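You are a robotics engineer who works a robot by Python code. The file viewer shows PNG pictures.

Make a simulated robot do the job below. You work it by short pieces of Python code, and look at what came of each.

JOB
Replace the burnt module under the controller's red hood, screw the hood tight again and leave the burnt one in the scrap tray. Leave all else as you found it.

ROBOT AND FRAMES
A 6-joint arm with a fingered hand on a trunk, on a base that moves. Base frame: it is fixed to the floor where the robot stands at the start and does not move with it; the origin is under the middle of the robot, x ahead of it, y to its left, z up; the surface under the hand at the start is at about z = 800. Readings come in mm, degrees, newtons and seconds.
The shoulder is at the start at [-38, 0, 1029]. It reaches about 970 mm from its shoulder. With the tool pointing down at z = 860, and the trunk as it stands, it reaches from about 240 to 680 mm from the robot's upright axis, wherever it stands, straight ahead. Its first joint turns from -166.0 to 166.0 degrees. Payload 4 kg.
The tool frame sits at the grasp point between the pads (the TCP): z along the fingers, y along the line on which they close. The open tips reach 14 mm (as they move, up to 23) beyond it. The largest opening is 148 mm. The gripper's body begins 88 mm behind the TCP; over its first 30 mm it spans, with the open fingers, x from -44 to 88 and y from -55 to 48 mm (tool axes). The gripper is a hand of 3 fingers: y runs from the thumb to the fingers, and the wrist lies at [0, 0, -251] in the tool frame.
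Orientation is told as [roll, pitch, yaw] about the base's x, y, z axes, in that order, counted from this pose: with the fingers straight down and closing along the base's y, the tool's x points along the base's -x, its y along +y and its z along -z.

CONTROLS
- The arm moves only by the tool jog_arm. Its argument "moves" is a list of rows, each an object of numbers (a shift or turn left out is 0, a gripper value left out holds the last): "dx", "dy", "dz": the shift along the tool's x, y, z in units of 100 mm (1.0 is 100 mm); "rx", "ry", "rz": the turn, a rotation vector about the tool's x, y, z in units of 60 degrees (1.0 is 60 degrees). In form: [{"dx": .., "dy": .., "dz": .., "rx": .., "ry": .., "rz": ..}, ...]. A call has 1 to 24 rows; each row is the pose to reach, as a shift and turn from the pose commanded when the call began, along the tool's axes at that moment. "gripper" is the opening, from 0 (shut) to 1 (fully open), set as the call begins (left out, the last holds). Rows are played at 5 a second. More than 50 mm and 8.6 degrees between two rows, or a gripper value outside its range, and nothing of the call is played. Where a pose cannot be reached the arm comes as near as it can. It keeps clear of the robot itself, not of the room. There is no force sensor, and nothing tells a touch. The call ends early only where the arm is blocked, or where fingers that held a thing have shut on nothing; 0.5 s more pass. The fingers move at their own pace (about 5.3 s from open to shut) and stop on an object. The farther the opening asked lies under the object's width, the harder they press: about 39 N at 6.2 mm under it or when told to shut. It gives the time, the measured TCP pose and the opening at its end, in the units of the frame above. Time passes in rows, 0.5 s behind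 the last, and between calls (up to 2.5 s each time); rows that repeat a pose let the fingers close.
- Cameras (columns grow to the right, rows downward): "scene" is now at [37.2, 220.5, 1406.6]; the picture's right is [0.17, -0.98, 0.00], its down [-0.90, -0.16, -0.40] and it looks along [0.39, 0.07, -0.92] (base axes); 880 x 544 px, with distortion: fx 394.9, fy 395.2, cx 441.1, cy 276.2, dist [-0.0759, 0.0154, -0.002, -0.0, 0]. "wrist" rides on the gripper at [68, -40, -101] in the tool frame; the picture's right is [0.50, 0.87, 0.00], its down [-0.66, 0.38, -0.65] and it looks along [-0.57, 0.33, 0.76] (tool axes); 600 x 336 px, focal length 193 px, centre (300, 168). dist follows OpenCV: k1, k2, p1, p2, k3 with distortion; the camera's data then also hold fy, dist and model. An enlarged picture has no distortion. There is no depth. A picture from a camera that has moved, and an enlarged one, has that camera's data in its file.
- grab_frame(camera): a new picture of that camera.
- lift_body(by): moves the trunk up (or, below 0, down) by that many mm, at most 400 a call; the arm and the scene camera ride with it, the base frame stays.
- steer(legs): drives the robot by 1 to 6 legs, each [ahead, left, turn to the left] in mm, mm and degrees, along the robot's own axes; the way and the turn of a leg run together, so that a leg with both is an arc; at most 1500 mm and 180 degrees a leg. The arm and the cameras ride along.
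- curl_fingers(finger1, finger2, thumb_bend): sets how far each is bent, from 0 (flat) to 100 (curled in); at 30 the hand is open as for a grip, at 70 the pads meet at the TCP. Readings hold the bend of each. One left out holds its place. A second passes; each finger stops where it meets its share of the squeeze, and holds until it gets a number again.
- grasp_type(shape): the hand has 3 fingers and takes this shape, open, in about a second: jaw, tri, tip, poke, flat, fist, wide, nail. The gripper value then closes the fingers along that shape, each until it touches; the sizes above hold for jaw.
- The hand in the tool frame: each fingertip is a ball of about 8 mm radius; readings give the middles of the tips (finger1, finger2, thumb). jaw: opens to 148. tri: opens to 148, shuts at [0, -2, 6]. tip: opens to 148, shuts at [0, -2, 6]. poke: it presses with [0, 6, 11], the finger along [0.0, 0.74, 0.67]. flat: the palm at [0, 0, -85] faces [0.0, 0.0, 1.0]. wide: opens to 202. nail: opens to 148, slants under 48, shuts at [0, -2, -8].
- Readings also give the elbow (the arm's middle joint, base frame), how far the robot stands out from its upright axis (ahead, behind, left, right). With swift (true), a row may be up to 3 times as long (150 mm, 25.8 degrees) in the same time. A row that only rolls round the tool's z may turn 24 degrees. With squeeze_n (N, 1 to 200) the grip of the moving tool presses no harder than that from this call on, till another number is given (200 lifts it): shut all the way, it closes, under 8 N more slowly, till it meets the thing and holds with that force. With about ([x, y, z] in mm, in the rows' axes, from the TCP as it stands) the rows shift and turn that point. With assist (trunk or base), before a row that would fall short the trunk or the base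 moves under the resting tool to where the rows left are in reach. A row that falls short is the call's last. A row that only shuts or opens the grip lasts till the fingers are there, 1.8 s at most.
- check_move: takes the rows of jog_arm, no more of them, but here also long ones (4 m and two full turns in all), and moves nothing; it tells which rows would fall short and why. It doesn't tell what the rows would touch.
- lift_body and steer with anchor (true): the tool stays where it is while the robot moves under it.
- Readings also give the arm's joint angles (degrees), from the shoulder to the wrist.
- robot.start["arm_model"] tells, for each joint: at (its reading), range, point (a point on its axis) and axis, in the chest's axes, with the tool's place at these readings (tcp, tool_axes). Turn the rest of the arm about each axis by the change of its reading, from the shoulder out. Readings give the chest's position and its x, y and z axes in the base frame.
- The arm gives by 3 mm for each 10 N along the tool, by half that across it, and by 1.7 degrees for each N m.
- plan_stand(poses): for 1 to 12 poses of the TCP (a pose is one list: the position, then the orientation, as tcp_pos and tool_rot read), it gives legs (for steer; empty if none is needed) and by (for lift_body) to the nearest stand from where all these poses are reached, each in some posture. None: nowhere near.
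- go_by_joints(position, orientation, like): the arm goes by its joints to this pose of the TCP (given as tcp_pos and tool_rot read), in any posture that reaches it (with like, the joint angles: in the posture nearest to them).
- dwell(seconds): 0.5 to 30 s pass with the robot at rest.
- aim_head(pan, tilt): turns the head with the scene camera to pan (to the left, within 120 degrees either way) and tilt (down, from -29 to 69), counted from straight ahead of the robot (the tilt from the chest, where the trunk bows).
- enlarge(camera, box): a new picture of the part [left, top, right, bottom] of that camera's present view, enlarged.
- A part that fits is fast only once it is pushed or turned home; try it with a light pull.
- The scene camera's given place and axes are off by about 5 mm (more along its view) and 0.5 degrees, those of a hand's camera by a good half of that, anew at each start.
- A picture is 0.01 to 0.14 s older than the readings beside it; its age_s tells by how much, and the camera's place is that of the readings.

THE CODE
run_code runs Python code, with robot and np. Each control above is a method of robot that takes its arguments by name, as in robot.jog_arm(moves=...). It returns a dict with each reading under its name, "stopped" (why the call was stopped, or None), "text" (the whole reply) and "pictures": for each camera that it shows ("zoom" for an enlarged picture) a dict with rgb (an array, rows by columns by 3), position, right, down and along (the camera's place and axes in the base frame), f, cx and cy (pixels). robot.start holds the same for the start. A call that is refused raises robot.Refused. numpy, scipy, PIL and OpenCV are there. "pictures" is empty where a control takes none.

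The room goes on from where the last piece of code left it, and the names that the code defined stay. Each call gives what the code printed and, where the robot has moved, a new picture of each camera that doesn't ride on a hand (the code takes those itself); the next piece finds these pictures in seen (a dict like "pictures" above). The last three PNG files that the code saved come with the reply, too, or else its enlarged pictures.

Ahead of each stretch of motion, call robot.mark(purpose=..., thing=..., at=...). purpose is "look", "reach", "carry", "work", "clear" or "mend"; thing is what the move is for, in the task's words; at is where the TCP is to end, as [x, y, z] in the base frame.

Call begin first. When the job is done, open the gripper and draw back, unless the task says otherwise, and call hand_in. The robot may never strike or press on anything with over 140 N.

Request:
begin()

```text
The code runs in /workdir/runs/start0.
clock: 0.0
tcp_pos: [385.3, -92.5, 1073.8]
tool_rot: [-0.1, -0.1, 0.0]
width: 147.7
shape: jaw
bend: [30.0, 30.0, 30.0]
fingertips: [[71.4, 40.6, 5.9], [-70.0, 40.9, 6.3], [0.0, -81.6, 5.7]]
joint angles: [14.2, -2.2, 0.0, 99.4, 2.7, 72.4, -104.8]
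elbow: [54.8, -4.0, 1395.2]
trunk travel left (down, up): [-180.0, 137.0]
robot x, y, heading: [2.5, 1.1, 0.1]
stands out: [467.0, 312.0, 343.0, 260.0]
chest position: [-67.6, 0.5, 1035.5]
chest axes: [[0.9826, 0.0, -0.186], [0.0, 1.0, 0.0], [0.186, 0.0, 0.9826]]
head pan, tilt: [10.0, 66.4]
at 0 s; pictures: scene
```

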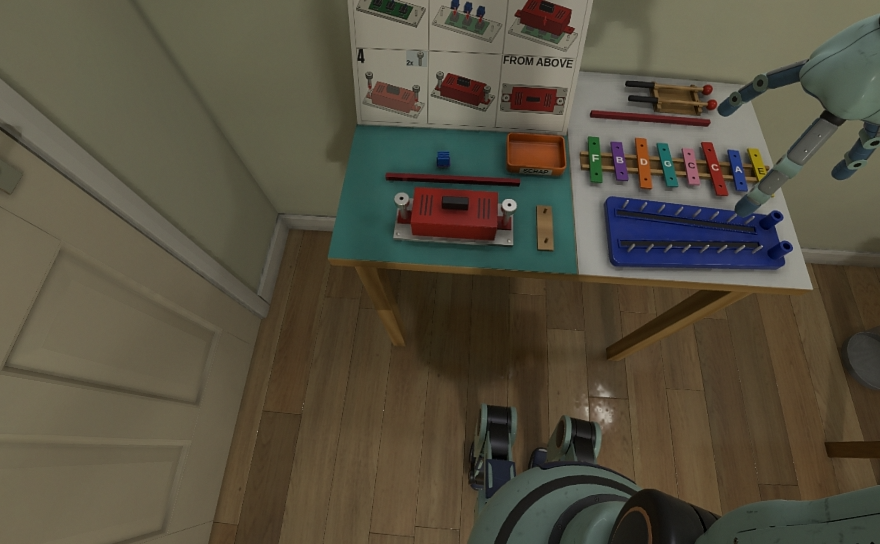

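```python
from PIL import Image
print(robot.start.keys())
print(robot.start['arm_model'])
def save(p,name): Image.fromarray(np.array(p['rgb']).astype(np.uint8)).save(name)
r=robot.enlarge(camera='scene',box=[370,120,580,270]); z1=r['pictures']['zoom']; save(z1,'a.png')
print({k:v for k,v in z1.items() if k!='rgb'}, z1['rgb'].shape)
r=robot.enlarge(camera='scene',box=[340,0,600,140]); z2=r['pictures']['zoom']; save(z2,'b.png')
r=robot.grab_frame(camera='wrist'); save(r['pictures']['wrist'],'c.png')
print(r['text'])
```

```text
dict_keys(['stopped', 'text', 'clock', 'tcp_pos', 'tool_rot', 'width', 'shape', 'bend', 'fingertips', 'joint angles', 'elbow', 'trunk travel left (down, up)', 'robot x, y, heading', 'stands out', 'chest position', 'chest axes', 'head pan, tilt', 'pictures', 'arm_model'])
{'at': [14.22, -2.23, 0.0, 99.41, 2.75, 72.44, -104.82], 'range': [[-164.0, 164.0], [-84.0, 118.0], [0.0, 0.0], [2.0, 147.0], [-164.0, 164.0], [-115.0, 115.0], [-172.0, 172.0]], 'point': [[30.0, 0.0, -167.5], [30.0, 0.0, 0.0], [25.8, 1.1, 112.2], [52.7, -5.8, 375.6], [163.7, -33.9, 399.5], [389.7, -91.1, 370.1], [402.7, -91.1, 301.3]], 'axis': [[0.0, 0.0, -1.0], [0.2456, 0.9694, 0.0], [0.0, 0.0, 0.0], [0.2456, 0.9694, 0.0], [0.9618, -0.2437, -0.125], [0.2511, 0.9668, 0.0475], [0.1859, 0.0, -0.9826]], 'slides': [False, False, False, False, False, False, False], 'tcp': [436.3, -91.1, 123.8], 'tool_axes': [[-0.9826, -0.0002, -0.1859], [-0.0002, 1.0, 0.0], [0.1859, 0.0, -0.9826]]}
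{'position': array([  37.2,  220.5, 1406.6]), 'right': array([ 0.173 , -0.9849,  0.    ]), 'down': array([-0.9027, -0.1586, -0.4001]), 'along': array([ 0.394 ,  0.0692, -0.9165]), 'f': 1401.5, 'cx': 316.3, 'cy': 563.8, 'age_s': 0.035} (542, 880, 3)
taken
at 0 s; pictures: a.png, b.png, c.png
```

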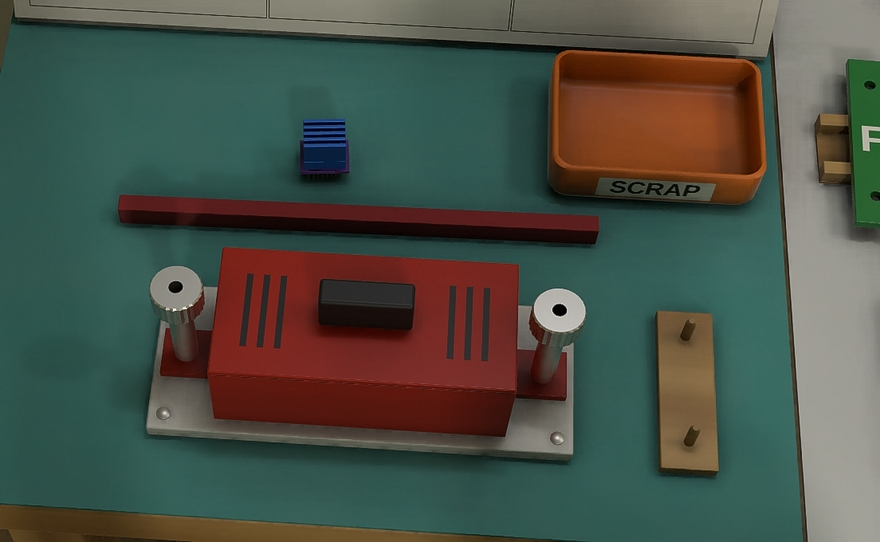

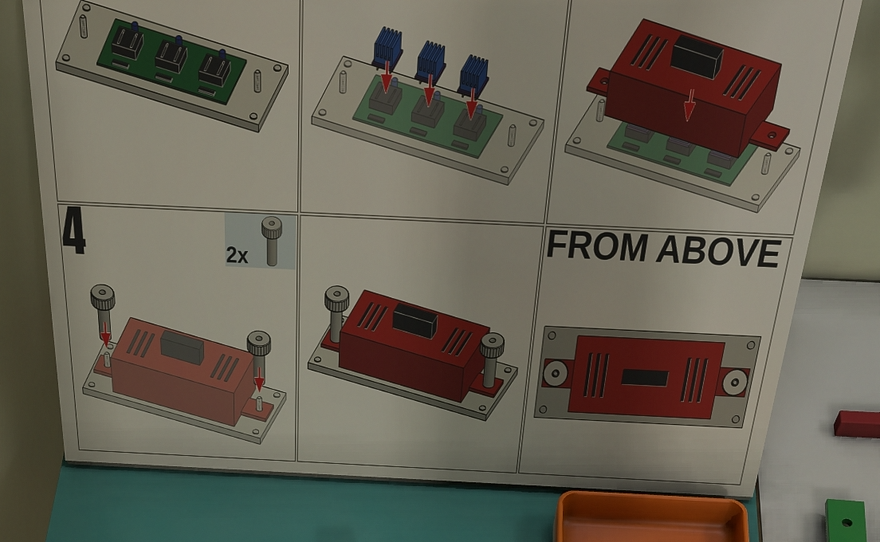

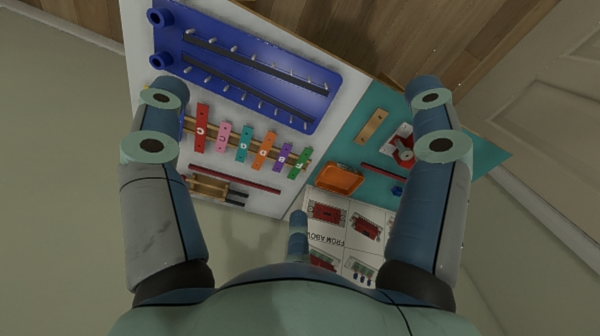

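```python
S0=dict(robot.start['pictures']['scene'])
print({k:v for k,v in S0.items() if k!='rgb'})
Z0={}
for n,b in dict(L=[380,180,460,255],R=[480,185,570,260],M=[420,140,470,180]).items():
    Z0[n]=robot.enlarge(camera='scene',box=b)['pictures']['zoom']
    save(Z0[n],'z0'+n+'.png')
robot.mark(purpose='look',thing='instruction sheet',at=[385,-92,1074])
r=robot.aim_head(pan=5,tilt=48); print(r['text'])
r=robot.enlarge(camera='scene',box=[300,0,600,260]); z2=r['pictures']['zoom']; save(z2,'b.png')
```

```text
{'position': array([  37.2,  220.5, 1406.6]), 'right': array([ 0.173 , -0.9849,  0.    ]), 'down': array([-0.9027, -0.1586, -0.4001]), 'along': array([ 0.394 ,  0.0692, -0.9165]), 'f': 394.9, 'cx': 441.1, 'cy': 276.2, 'fy': 395.2, 'dist': array([-0.0759,  0.0154, -0.002 , -0.    ,  0.    ]), 'model': 'radial', 'age_s': 0.035}
clock: 1.2
tcp_pos: [385.3, -92.5, 1073.8]
tool_rot: [-0.1, -0.1, 0.0]
width: 147.7
shape: jaw
bend: [30.0, 30.0, 30.0]
fingertips: [[71.4, 40.6, 5.9], [-70.0, 40.9, 6.3], [0.0, -81.6, 5.7]]
joint angles: [14.2, -2.2, 0.0, 99.4, 2.7, 72.4, -104.8]
elbow: [54.8, -4.0, 1395.2]
trunk travel left (down, up): [-180.0, 137.0]
robot x, y, heading: [2.5, 1.1, 0.1]
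stands out: [467.0, 312.0, 332.0, 260.0]
chest position: [-67.6, 0.5, 1035.5]
chest axes: [[0.9826, 0.0, -0.186], [0.0, 1.0, 0.0], [0.186, 0.0, 0.9826]]
head pan, tilt: [5.0, 48.0]
at 1 s; pictures: scene, z0R.png, z0M.png, b.png
```

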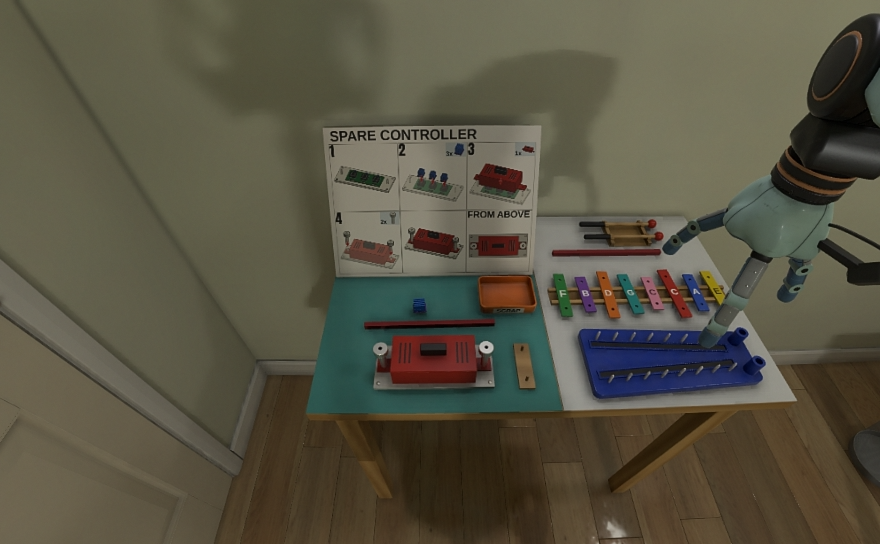

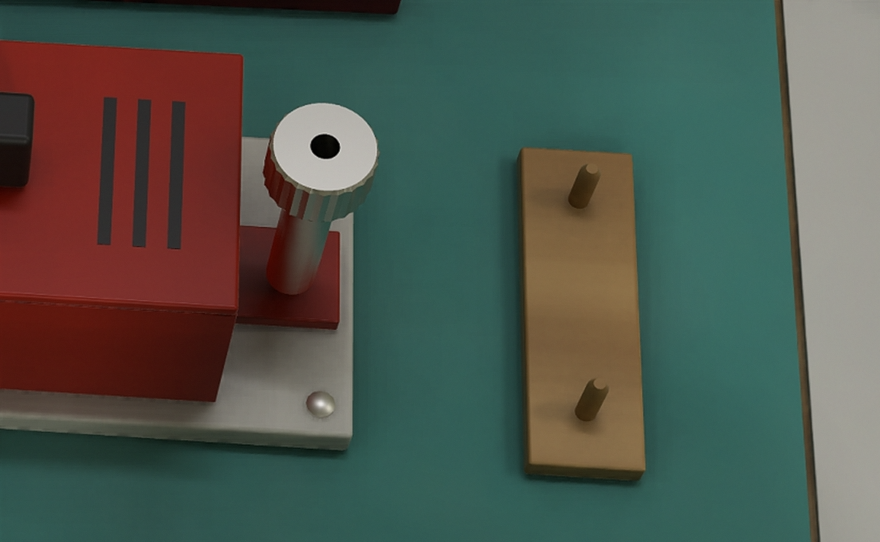

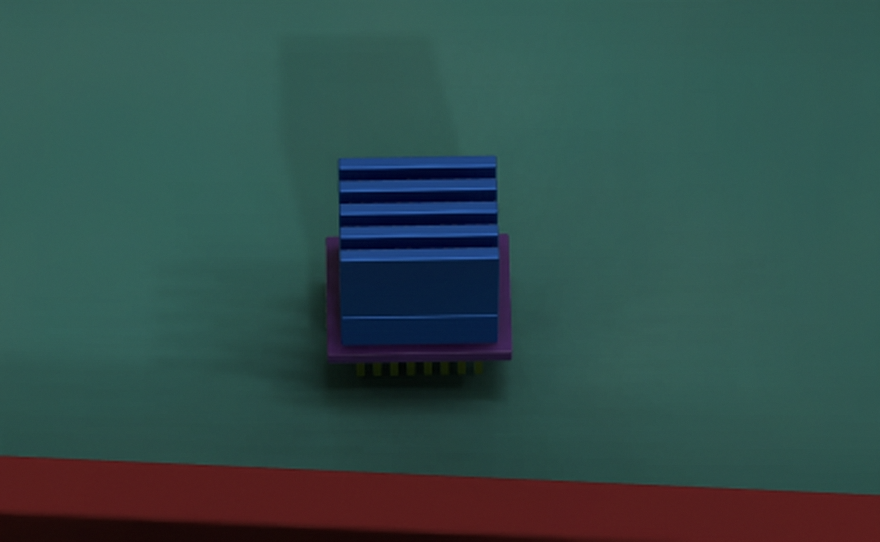

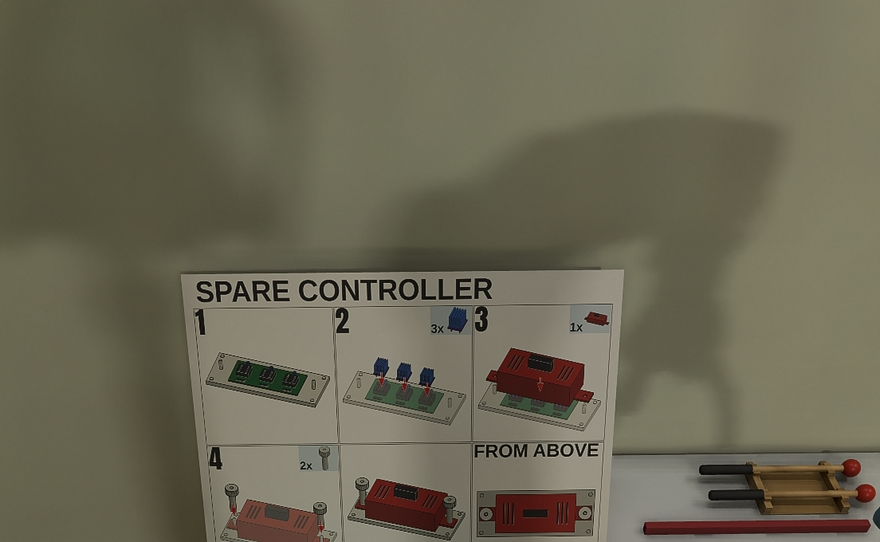

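```python
S1=dict(seen['scene'])
print({k:v for k,v in S1.items() if k!='rgb'})
def zoom(b,name=None,cam='scene'):
    p=robot.enlarge(camera=cam,box=[float(v) for v in b])['pictures']['zoom']
    if name: save(p,name)
    return p
zoom([325,140,405,210],'a.png');zoom([395,140,475,210],'b.png');zoom([330,210,410,275],'c.png')
```

```text
{'position': array([  58.6,  217.1, 1429.5]), 'right': array([ 0.0873, -0.9962,  0.    ]), 'down': array([-0.7404, -0.0649, -0.669 ]), 'along': array([ 0.6665,  0.0584, -0.7432]), 'f': 394.9, 'cx': 441.1, 'cy': 276.2, 'fy': 395.2, 'dist': array([-0.0759,  0.0154, -0.002 , -0.    ,  0.    ]), 'model': 'radial', 'age_s': 0.044}
at 1 s; pictures: a.png, b.png, c.png
```

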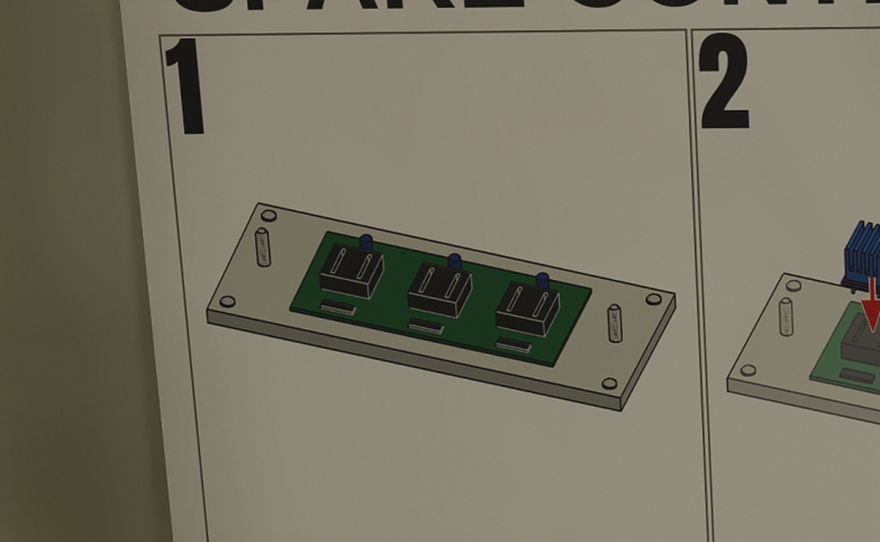

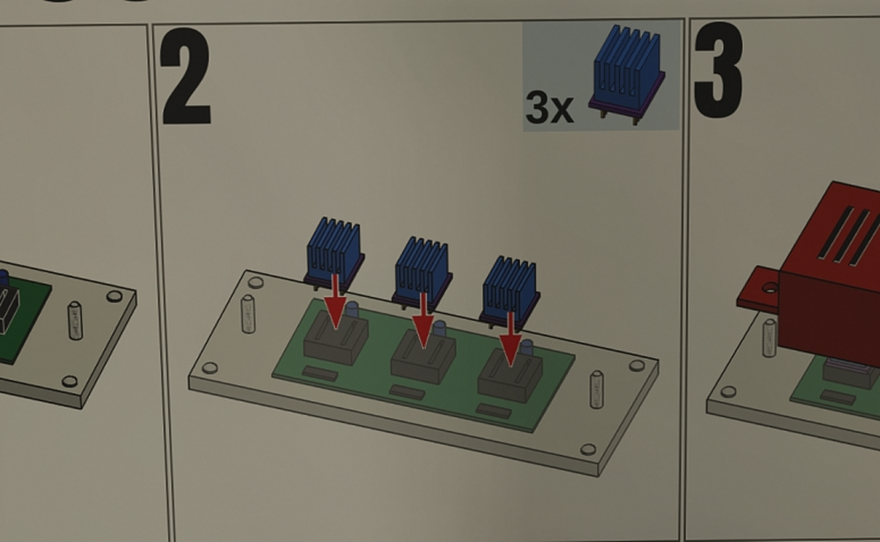

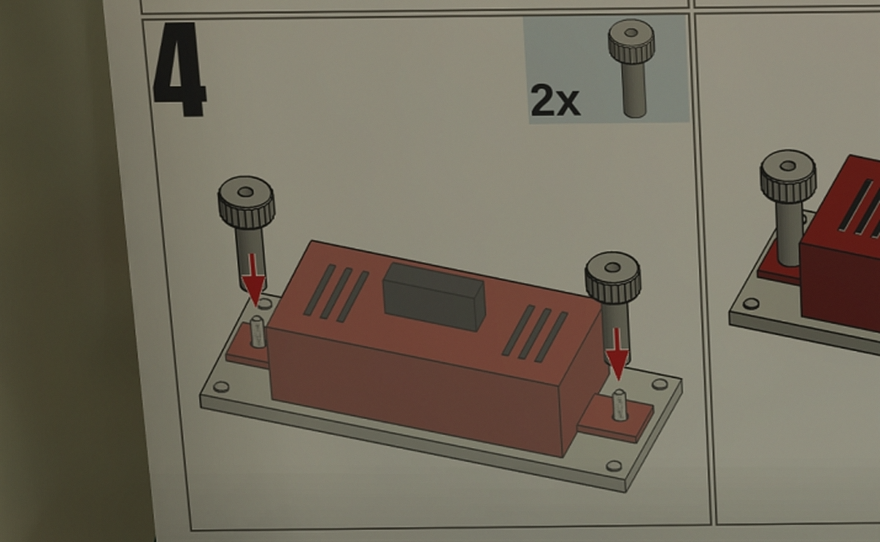

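View /workdir/runs/start0/z0L.png

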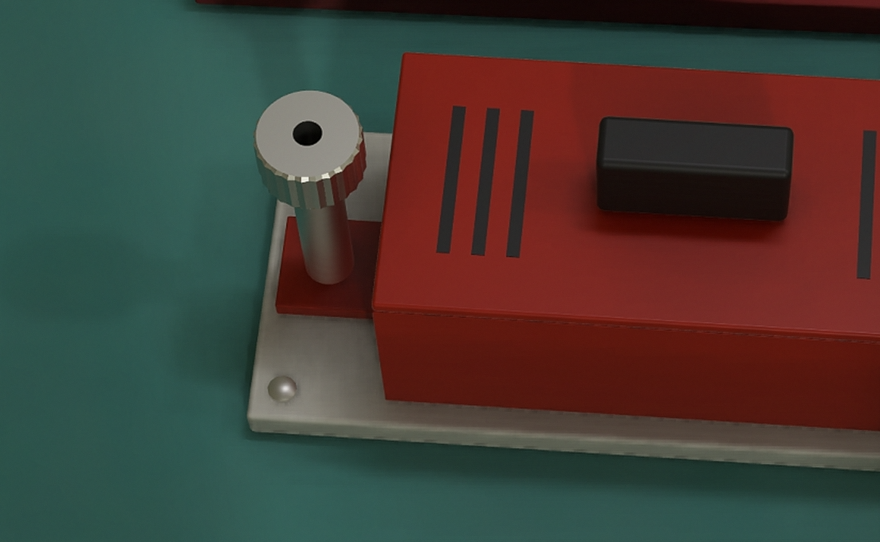

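```python
import cv2
from scipy.spatial.transform import Rotation as Rot
np.set_printoptions(precision=2,suppress=True)
def camR(p): 
    M=np.array([p['right'],p['down'],p['along']],float).T
    u,s,vt=np.linalg.svd(M); return u@vt
def Kof(p): return np.array([[p['f'],0,p['cx']],[0,p.get('fy',p['f']),p['cy']],[0,0,1.]])
def dof(p): return np.array(p['dist'],float) if 'dist' in p and p['dist'] is not None else np.zeros(5)
def ray(p,uv):
    n=cv2.undistortPoints(np.array([[uv]],float),Kof(p),dof(p))[0,0]
    d=camR(p)@np.array([n[0],n[1],1]); return np.array(p['position'],float),d/np.linalg.norm(d)
def onz(p,uv,z):
    o,d=ray(p,uv); return o+d*(z-o[2])/d[2]
def proj(p,P):
    P=np.atleast_2d(np.array(P,float)); Q=(P-np.array(p['position']))@camR(p)
    uv,_=cv2.projectPoints(Q,np.zeros(3),np.zeros(3),Kof(p),dof(p)); return uv[:,0]
def tri(obs):
    A=np.zeros((3,3));b=np.zeros(3);rs=[ray(p,uv) for p,uv in obs]
    for o,d in rs:
        M=np.eye(3)-np.outer(d,d);A+=M;b+=M@o
    X=np.linalg.solve(A,b)
    return X,[round(float(np.linalg.norm(np.cross(X-o,d))),2) for o,d in rs]
def topview(p,z,xr,yr,s,name,grid=50):
    xs=np.arange(xr[1],xr[0],-1/s);ys=np.arange(yr[1],yr[0],-1/s)
    X,Y=np.meshgrid(xs,ys,indexing='ij');P=np.stack([X.ravel(),Y.ravel(),np.full(X.size,z)],1)
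    uv=proj(p,P).reshape(X.shape+(2,)).astype(np.float32)
    im=cv2.remap(np.array(p['rgb']).astype(np.uint8),uv[...,0],uv[...,1],cv2.INTER_CUBIC)
    for x in range(int(np.ceil(xr[0]/grid))*grid,int(xr[1]),grid):
        v=int((xr[1]-x)*s);cv2.line(im,(0,v),(12,v),(255,255,0),1);cv2.putText(im,str(x),(14,v+4),0,0.4,(255,255,0),1)
    for y in range(int(np.ceil(yr[0]/grid))*grid,int(yr[1]),grid):
        u=int((yr[1]-y)*s);cv2.line(im,(u,0),(u,12),(255,255,0),1);cv2.putText(im,str(y),(u-12,24),0,0.4,(255,255,0),1)
    Image.fromarray(im).save(name)
topview(S0,800,(230,750),(-350,500),1.3,'a.png')
W0=robot.grab_frame(camera='wrist')['pictures']['wrist']
W0z=zoom([300,70,480,210],'b.png','wrist')
S1z=zoom([350,265,560,410],'c.png')
print({k:v for k,v in W0z.items() if k!='rgb'})
```

```text
{'position': array([ 317.2, -130.9, 1175.6]), 'right': array([-0.5 ,  0.87, -0.  ]), 'down': array([0.66, 0.38, 0.65]), 'along': array([ 0.57,  0.33, -0.76]), 'f': 462.2, 'cx': 84.0, 'cy': 235.2, 'age_s': 0.021}
at 1 s; pictures: a.png, b.png, c.png
```

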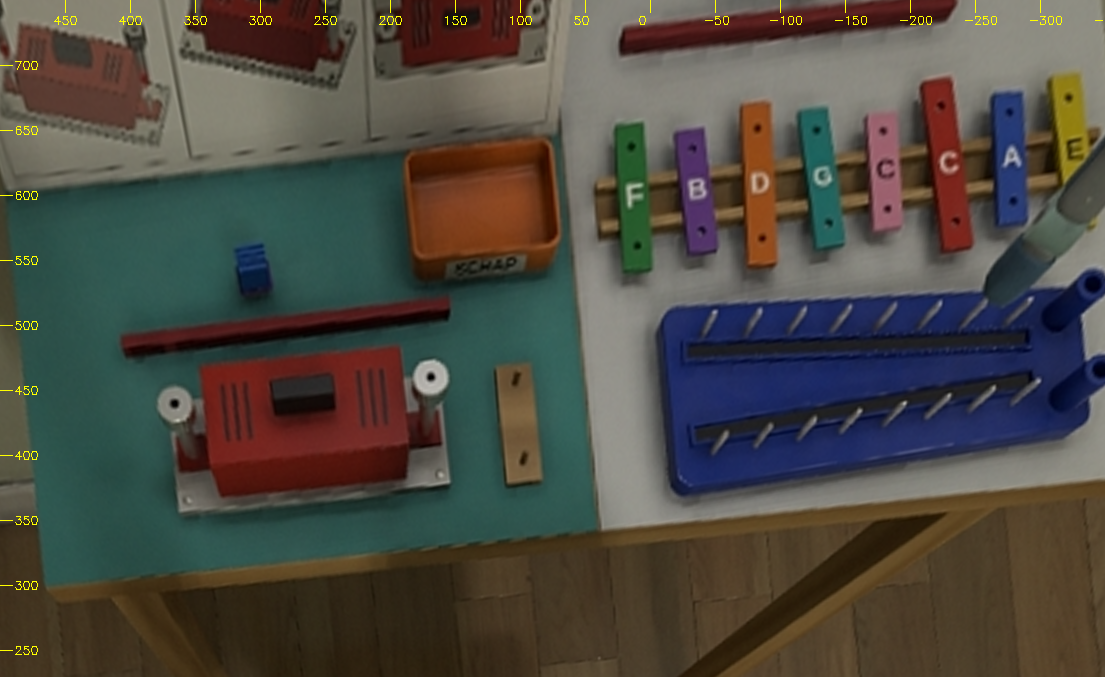

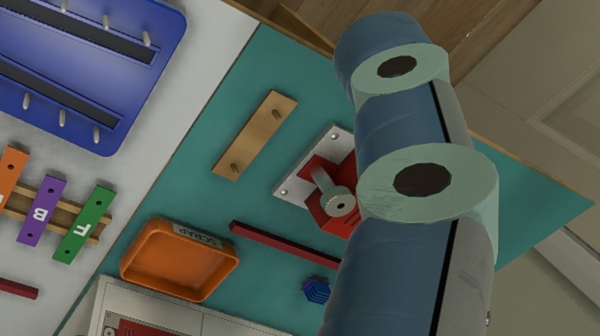

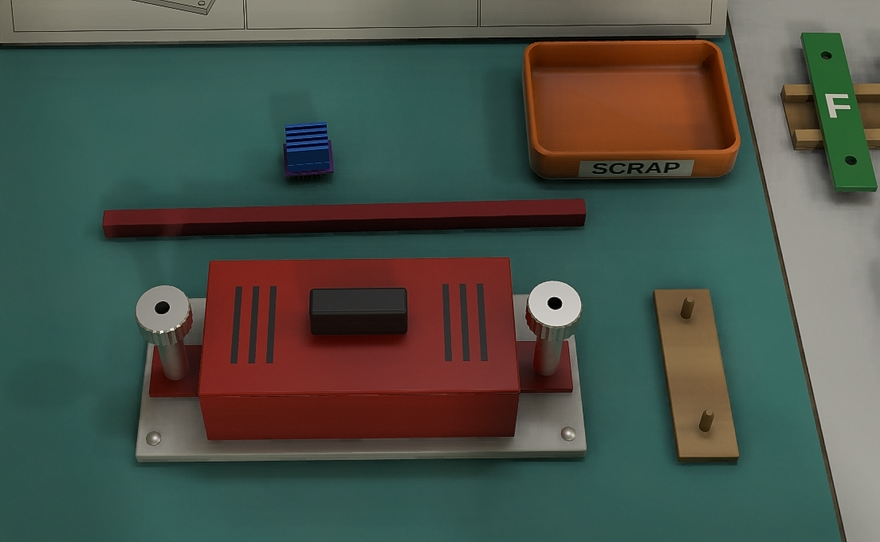

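```python
Wa=zoom([340,90,430,160],None,'wrist')
def big(p,name,k=2):
    im=Image.fromarray(np.array(p['rgb']).astype(np.uint8)); im.resize((im.width*k,im.height*k),Image.BICUBIC).save(name)
big(Wa,'a.png')
S1R=zoom([465,330,550,395],'b.png')
S1L=zoom([360,330,455,395],'c.png')
print(tri([(W0z,(341,206)),(S1z,(554.5,303))]))
print(tri([(W0z,(335,137)),(S1z,(568.5,434))]))
```

```text
(array([412.71, 172.85, 866.41]), [0.11, 0.11])
(array([379.84, 161.45, 809.34]), [1.01, 1.01])
at 1 s; pictures: a.png, b.png, c.png
```

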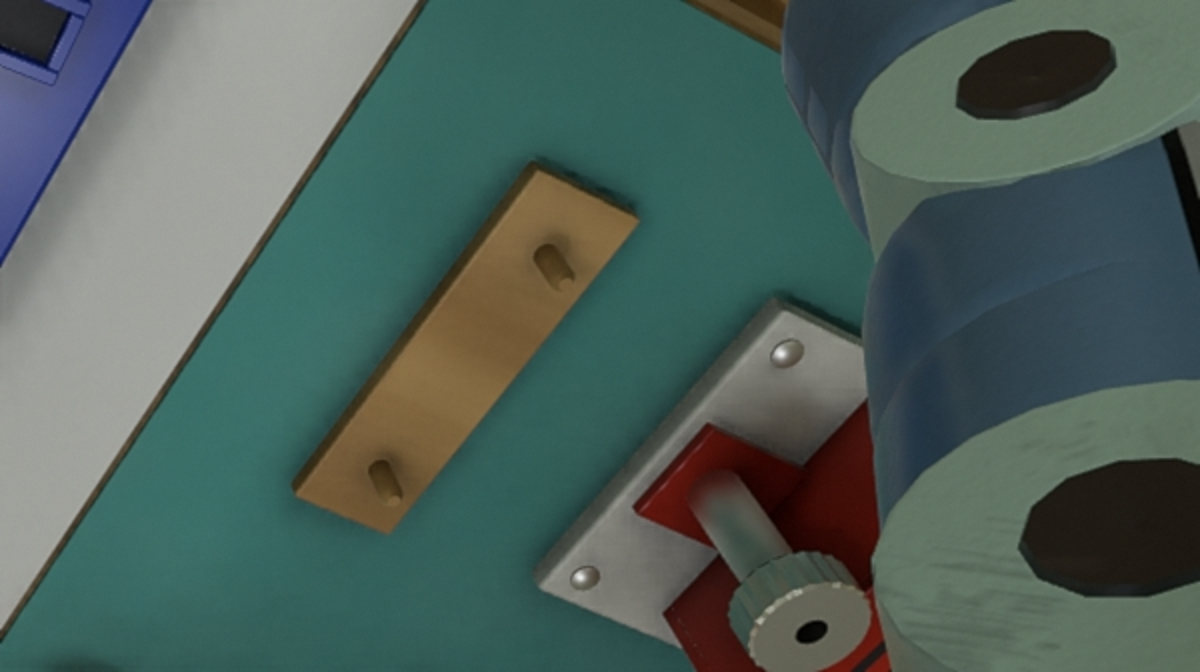

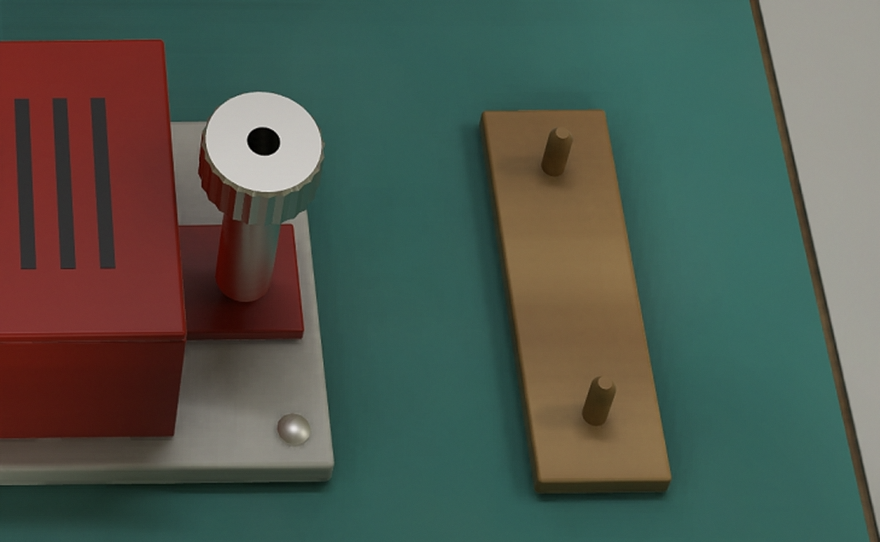

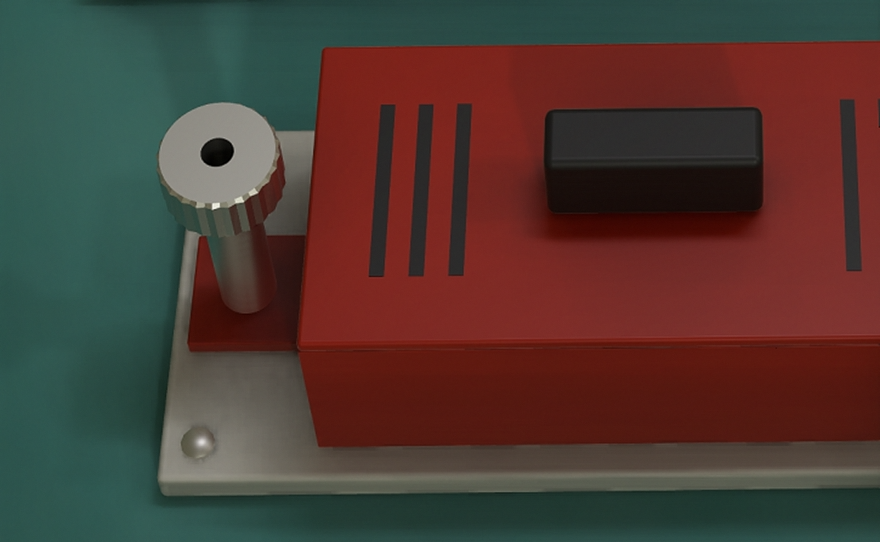

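```python
h=lambda u,v:((u+.5)/2-.5,(v+.5)/2-.5)
pairs={'nutR':((812,631),(263.5,141)),'rivFR':((787,353),(294,429)),'pegN_top':((565,283),(604,383)),'pegF_top':((394,499),(561,134)),
'woodFL':((639,220),(537,481)),'woodFR':((537,167),(670,480)),'woodBL':((390,533),(483,112)),'woodBR':((297,495),(605,111)),
'tabFR':((711,426),(304,331)),'tabBR':((637,510),(294,225)),'plateFR':((783,304),(333,466))}
for k,(a,b) in pairs.items(): print(k,tri([(Wa,h(*a)),(S1R,b)]))
print('nutL',onz(S1L,(217,152),866.4),'nut dia',np.linalg.norm(onz(S1R,(205,141),866.4)-onz(S1R,(322,143),866.4)),'hole',np.linalg.norm(onz(S1R,(247,141),866.4)-onz(S1R,(280,141),866.4)))
print('shaft',np.linalg.norm(onz(S1R,(216,280),812)-onz(S1R,(273,280),812)),'peg',np.linalg.norm(onz(S1R,(584,410),808)-onz(S1R,(610,413),808)))
for z in (845,850,855,860):
    print(z,'hood FL top',onz(S1L,(299,346),z),'FR',onz(S1R,(185,336),z),'BL',onz(S1L,(323,48),z),'BR',onz(S1R,(163,41),z))
print('hood FL bot',onz(S1L,(318,446),808),'FR',onz(S1R,(174,435),808))
for z in (865,870,875,880): print(z,[onz(S1L,uv,z) for uv in [(546,110),(761,108),(546,164),(763,162)]])
print([onz(S1L,uv,855) for uv in [(548,212),(762,209)]])
print('shaft base',onz(S1R,(244,280),811),onz(S1L,(248,291),811))
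```

```text
nutR (array([412.66, 172.7 , 866.23]), [0.0, 0.0])
rivFR (array([379.97, 161.24, 808.78]), [0.51, 0.51])
pegN_top (array([389.71,  98.41, 820.94]), [0.58, 0.58])
pegF_top (array([448.25, 104.15, 821.43]), [0.05, 0.05])
woodFL (array([374.25, 110.78, 806.12]), [0.75, 0.75])
woodFR (array([376.51,  83.34, 806.64]), [0.64, 0.64])
woodBL (array([461.04, 118.87, 808.  ]), [0.12, 0.12])
woodBR (array([463.12,  91.74, 809.25]), [0.08, 0.08])
tabFR (array([401.1 , 159.34, 811.4 ]), [0.17, 0.17])
tabBR (array([425.7 , 161.56, 812.27]), [0.19, 0.19])
plateFR (array([372.94, 152.81, 806.69]), [0.09, 0.09])
nutL [394.8  347.82 866.4 ] nut dia 23.6957440050791 hole 6.69392378999659
shaft 12.26824829444851 peg 5.407903987710499
845 hood FL top [364.86 327.95 845.  ] FR [379.1  186.28 845.  ] BL [434.96 335.07 845.  ] BR [449.16 192.89 845.  ]
850 hood FL top [362.24 327.   850.  ] FR [376.36 186.54 850.  ] BL [431.74 334.06 850.  ] BR [445.82 193.1  850.  ]
855 hood FL top [359.62 326.05 855.  ] FR [373.62 186.8  855.  ] BL [428.52 333.05 855.  ] BR [442.48 193.3  855.  ]
860 hood FL top [357.  325.1 860. ] FR [370.88 187.07 860.  ] BL [425.3  332.04 860.  ] BR [439.14 193.51 860.  ]
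hood FL bot [361.95 327.06 808.  ] FR [376.27 186.   808.  ]
865 [array([411.25, 283.23, 865.  ]), array([415.55, 239.62, 865.  ]), array([398.67, 281.67, 865.  ]), array([402.94, 238.22, 865.  ])]
870 [array([408.13, 282.65, 870.  ]), array([412.39, 239.42, 870.  ]), array([395.66, 281.1 , 870.  ]), array([399.89, 238.03, 870.  ])]
875 [array([405.  , 282.06, 875.  ]), array([409.23, 239.22, 875.  ]), array([392.64, 280.53, 875.  ]), array([396.84, 237.85, 875.  ])]
880 [array([401.88, 281.47, 880.  ]), array([406.07, 239.02, 880.  ]), array([389.63, 279.96, 880.  ]), array([393.79, 237.66, 880.  ])]
[array([393.62, 281.04, 855.  ]), array([398.09, 237.94, 855.  ])]
shaft base [412.22 172.17 811.  ] [394.56 347.52 811.  ]
at 1 s; pictures: none, as the robot has not moved
```

```python
R0=np.diag([-1.,1,-1])
def Rof(rpy): return Rot.from_euler('xyz',rpy,degrees=True).as_matrix()@R0
st=robot.grab_frame(camera='wrist')
def tipsW(s): return np.array(s['tcp_pos'])+np.array(s['fingertips'])@Rof(s['tool_rot']).T
def drawballs(p,pts,name,r=8,k=1):
    im=np.array(p['rgb']).astype(np.uint8).copy()
    if k!=1: im=cv2.resize(im,None,fx=k,fy=k,interpolation=cv2.INTER_CUBIC)
    for P in pts:
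        d=P-np.array(p['position']);d/=np.linalg.norm(d);a=np.cross(d,[0.1,0.2,1]);a/=np.linalg.norm(a);b=np.cross(d,a)
        t=np.linspace(0,2*np.pi,40)
        uv=(proj(p,P+r*(np.outer(np.cos(t),a)+np.outer(np.sin(t),b)))+.5)*k-.5
        for q in uv:
            if abs(q).max()<5000: cv2.circle(im,(int(round(q[0])),int(round(q[1]))),1,(255,255,0),-1)
    Image.fromarray(im).save(name)
T=tipsW(st);print(T)
drawballs(st['pictures']['wrist'],T,'a.png',k=2)
drawballs(zoom([650,200,830,360]),T,'b.png')
p=st['pictures']['wrist'];Rt=Rof(st['tool_rot'])
np.set_printoptions(precision=4)
print(Rt.T@(p['position']-np.array(st['tcp_pos'])),Rt.T@camR(p), p['f'],p['cx'],p['cy'],st['tcp_pos'],st['tool_rot'])
np.set_printoptions(precision=2)
```

```text
Traceback (most recent call last):
  File "code7", line 16, in <module>
    T=tipsW(st);print(T)
  File "code7", line 5, in tipsW
    def tipsW(s): return np.array(s['tcp_pos'])+np.array(s['fingertips'])@Rof(s['tool_rot']).T
                                  ~^^^^^^^^^^^
KeyError: 'tcp_pos'
at 1 s; pictures: none, as the robot has not moved
```

```python
print(st.keys())
last=robot.start
T=tipsW(last);print(T)
drawballs(st['pictures']['wrist'],T,'a.png',k=2)
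drawballs(zoom([650,200,830,360]),T,'b.png')
p=st['pictures']['wrist'];Rt=Rof(last['tool_rot'])
np.set_printoptions(precision=4)
print(Rt.T@(p['position']-np.array(last['tcp_pos'])),Rt.T@camR(p), p['f'],p['cx'],p['cy'],last['tcp_pos'],last['tool_rot'])
np.set_printoptions(precision=2)
```

```text
dict_keys(['stopped', 'text', 'taken', 'pictures'])
[[ 313.91  -51.91 1067.7 ]
 [ 455.31  -51.61 1067.55]
 [ 385.31 -174.11 1068.24]]
[  67.9222  -38.5778 -101.8515] [[ 0.4999 -0.6565 -0.5649]
 [ 0.8661  0.3772  0.328 ]
 [-0.0022 -0.6532  0.7572]] 192.6 300.0 168.0 [385.3, -92.5, 1073.8] [-0.1, -0.1, 0.0]
at 1 s; pictures: a.png, b.png
```

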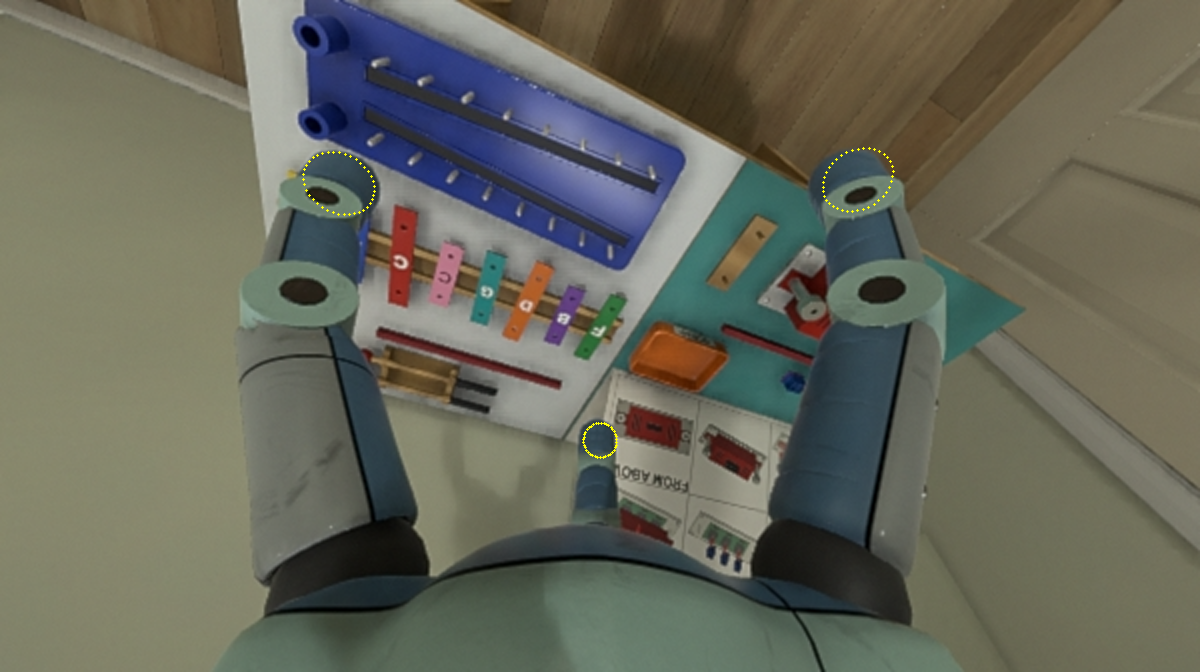

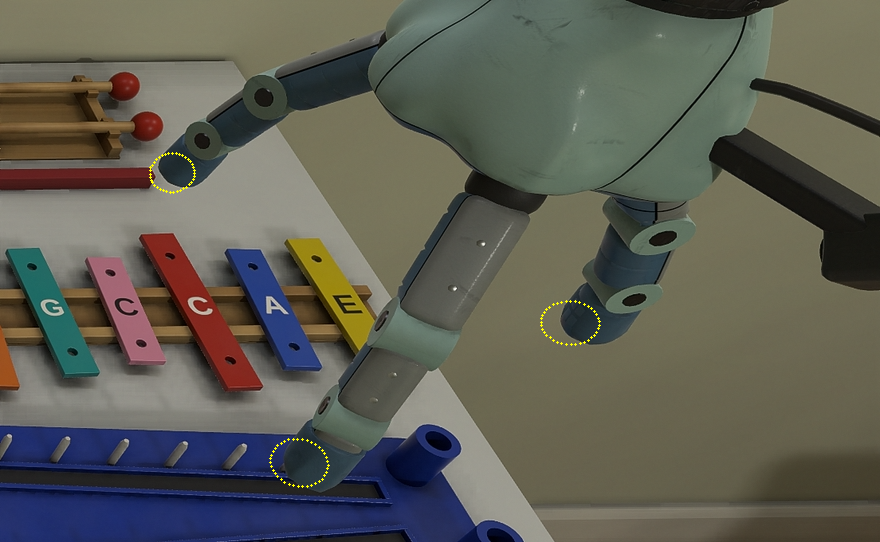

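```python
class C: pass
cm=C(); cm.P=np.array(robot.start['tcp_pos'],float); cm.yaw=0.0; cm.log=[]
def rows_for(poses):
    R=Rof([0,0,cm.yaw]);rows=[]
    for q in poses:
        d=R.T@(np.array(q[:3])-cm.P)/100
        a=-(q[3]-cm.yaw)
        rows.append(dict(dx=float(d[0]),dy=float(d[1]),dz=float(d[2]),rz=float(a/60)))
    return rows
def report(r):
    global last
    last=r; cm.log.append((cm.P.copy(),cm.yaw,r['tcp_pos'],r['tool_rot']))
    print('t',r['clock'],'stop',r['stopped'],'cmd',cm.P,round(cm.yaw,1),'| tcp',r['tcp_pos'],r['tool_rot'],'w',r['width'],'tips',r['fingertips'],'bend',r['bend'],'J',r['joint angles'])
def play(poses,**kw):
    poses=[np.array(q,float) for q in poses]
    r=robot.jog_arm(moves=rows_for(poses),**kw)
    cm.P=poses[-1][:3].copy();cm.yaw=float(poses[-1][3]);report(r)
    if r['stopped']: print(r['text'])
    return r
def here(): return np.array([*cm.P,cm.yaw])
def line(q,n,ease=True):
    a=here();q=np.array(q,float);t=np.arange(1,n+1)/n
    if ease: t=0.5*t+0.5*(3*t**2-2*t**3)
    return [a+(q-a)*s for s in t]
mid=[400,110,1000,-117]; hov=[412.6,172.7,925,-234]
print(robot.check_move(moves=rows_for([mid,hov,[412.6,172.7,872,-234],[412.6,172.7,872,-120],[412.6,172.7,872,0],[412.6,172.7,872,96]]))['text'])
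robot.mark(purpose='reach',thing='right thumb nut of the hood',at=[412.6,172.7,872])
r=play(line(mid,14,False),gripper=0.27)
print(r['text'],r['pictures'].keys())
W1=robot.grab_frame(camera='wrist')['pictures']['wrist'];big(W1,'a.png');st1=r
```

```text
every row is in reach
fingertips at the last pose, as now bent (base frame): [[378.0, 99.0, 867.0], [363.0, 240.0, 867.0], [493.0, 183.0, 867.0]]
t 4.5 stop None cmd [ 400.  110. 1000.] -117.0 | tcp [399.2, 110.9, 1001.3] [-0.1, -0.1, -117.2] w 39.9 tips [[23.3, 13.6, 5.6], [-24.4, 13.4, 5.8], [0.1, -27.7, 5.8]] bend [59.0, 59.0, 59.0] J [-16.0, 3.9, 0.0, 104.1, -3.3, 61.8, 44.5]
clock: 4.5
tcp_pos: [399.2, 110.9, 1001.3]
tool_rot: [-0.1, -0.1, -117.2]
width: 39.9
shape: jaw
bend: [59.0, 59.0, 59.0]
fingertips: [[23.3, 13.6, 5.6], [-24.4, 13.4, 5.8], [0.1, -27.7, 5.8]]
joint angles: [-16.0, 3.9, 0.0, 104.1, -3.3, 61.8, 44.5]
elbow: [93.4, 17.7, 1382.8]
joints allow a turn about the tool's z of: [120.0, -210.0]
trunk travel left (down, up): [-180.0, 137.0]
robot x, y, heading: [2.5, 1.1, 0.1]
stands out: [460.0, 312.0, 331.0, 260.0]
chest position: [-67.6, 0.4, 1035.5]
chest axes: [[0.9826, 0.0, -0.1859], [0.0, 1.0, 0.0001], [0.1859, -0.0001, 0.9826]]
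head pan, tilt: [5.0, 48.0] dict_keys([])
at 4 s; pictures: scene, a.png
```

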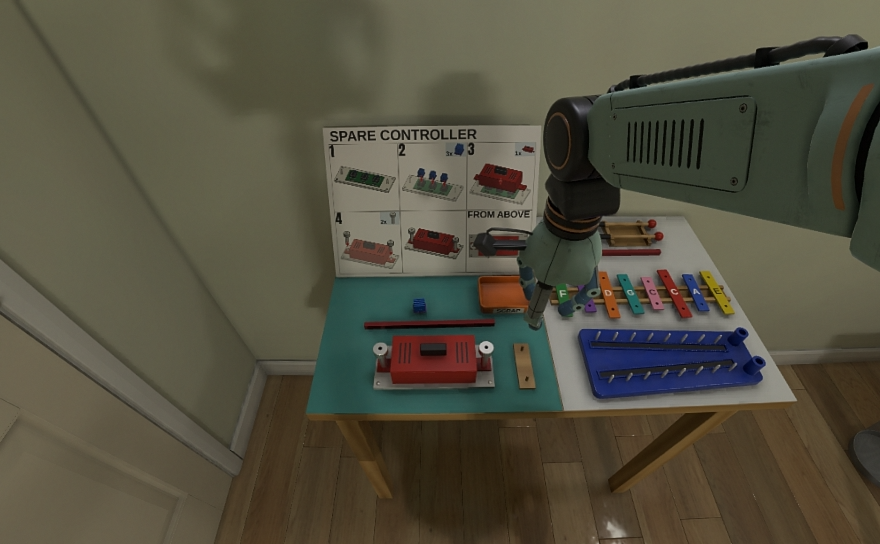

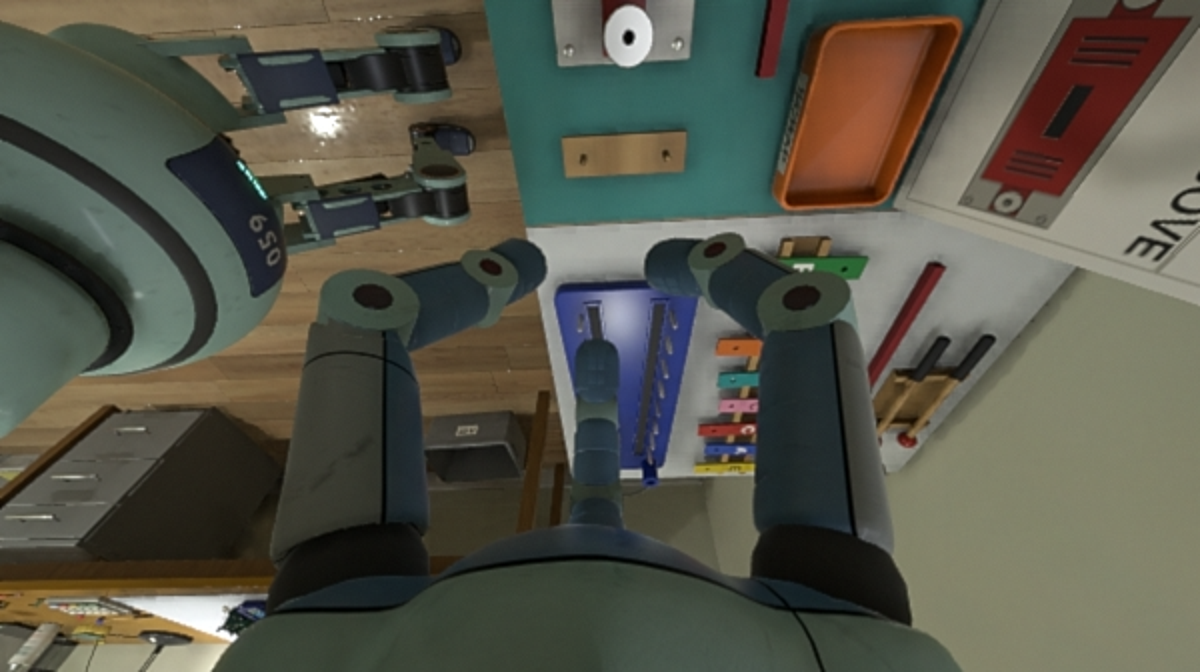

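```python
W1a=zoom([255,0,375,95],None,'wrist');big(W1a,'a.png')
W1t=zoom([220,105,380,200],None,'wrist')
def camtool(p,s):
    Rt=Rof(s['tool_rot']);return Rt.T@(p['position']-np.array(s['tcp_pos'])),Rt.T@camR(p)
print(camtool(W1,st1)[0],W1['position'])
S2t=zoom([500,250,610,340])
r=play(line(hov,14,False));st2=r
W2=robot.grab_frame(camera='wrist')['pictures']['wrist'];big(W2,'b.png')
print(camtool(W2,st2)[0],W2['position'])
S3t=zoom([440,290,550,395]);drawballs(S3t,tipsW(r),'c.png')
```

```text
[  69.26  -38.78 -100.75] [ 396.6  190.3 1102. ]
t 7.6 stop None cmd [412.6 172.7 925. ] -234.0 | tcp [410.2, 174.3, 927.8] [-0.2, -0.2, 126.1] w 39.9 tips [[23.3, 13.6, 5.6], [-24.4, 13.4, 5.8], [0.1, -27.7, 5.8]] bend [59.0, 59.0, 59.0] J [-22.7, 13.3, 0.0, 104.2, -4.9, 52.6, 169.4]
[  69.25  -39.45 -101.01] [ 482.8  141.1 1028.7]
at 8 s; pictures: scene, a.png, b.png, c.png
```

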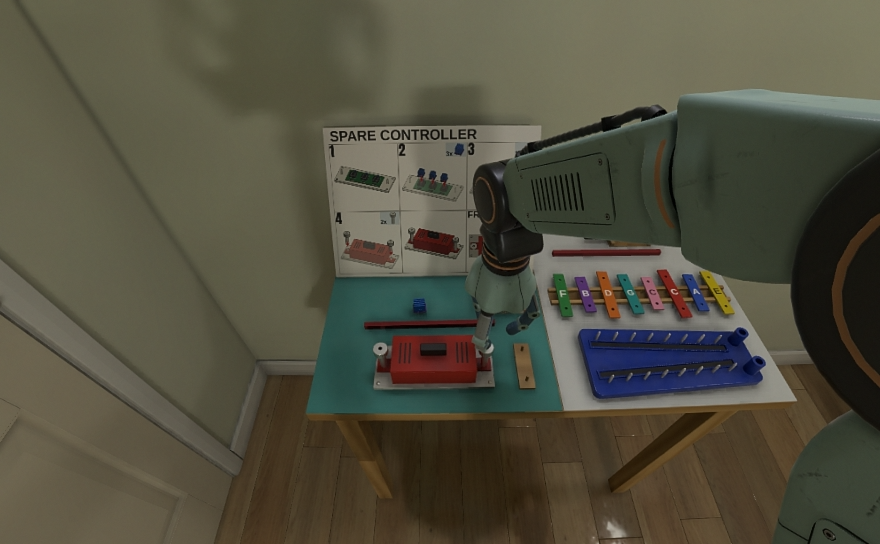

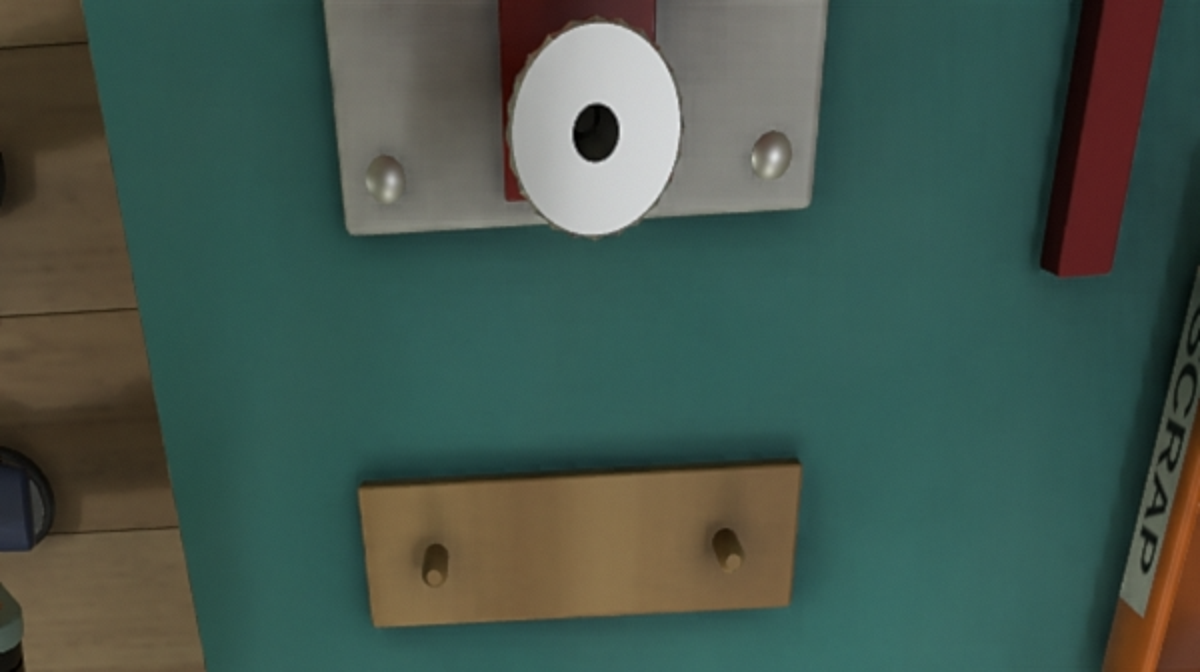

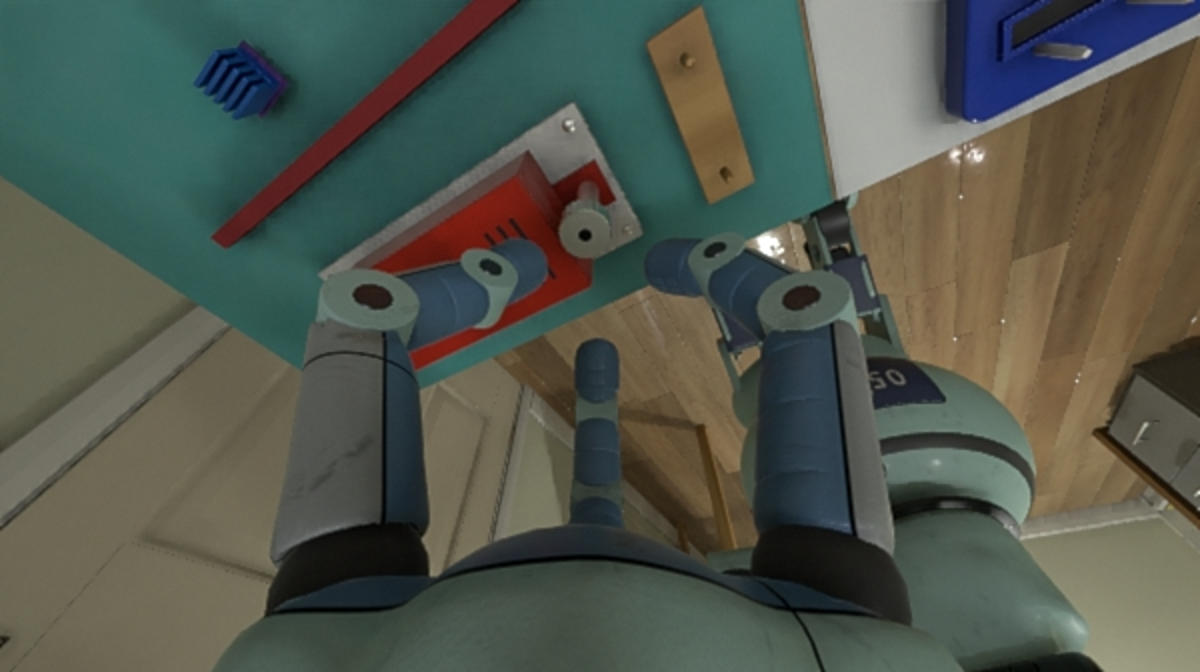

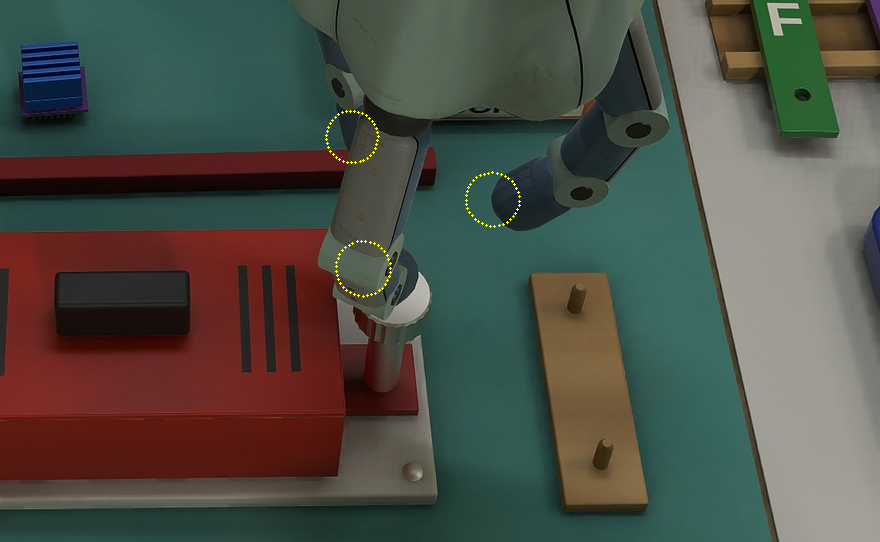

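```python
W2a=zoom([255,40,335,140],None,'wrist');big(W2a,'a.png')
W2b=zoom([310,0,390,110],None,'wrist');big(W2b,'b.png')
W2m=zoom([85,10,160,70],None,'wrist');big(W2m,'c.png')
W2t=zoom([220,105,380,200],None,'wrist')
print(W2a['position'],W2b['position'],W2m['position'])
```

```text
[ 482.8  141.1 1028.7] [ 482.8  141.1 1028.7] [ 482.8  141.1 1028.7]
at 8 s; pictures: a.png, b.png, c.png
```

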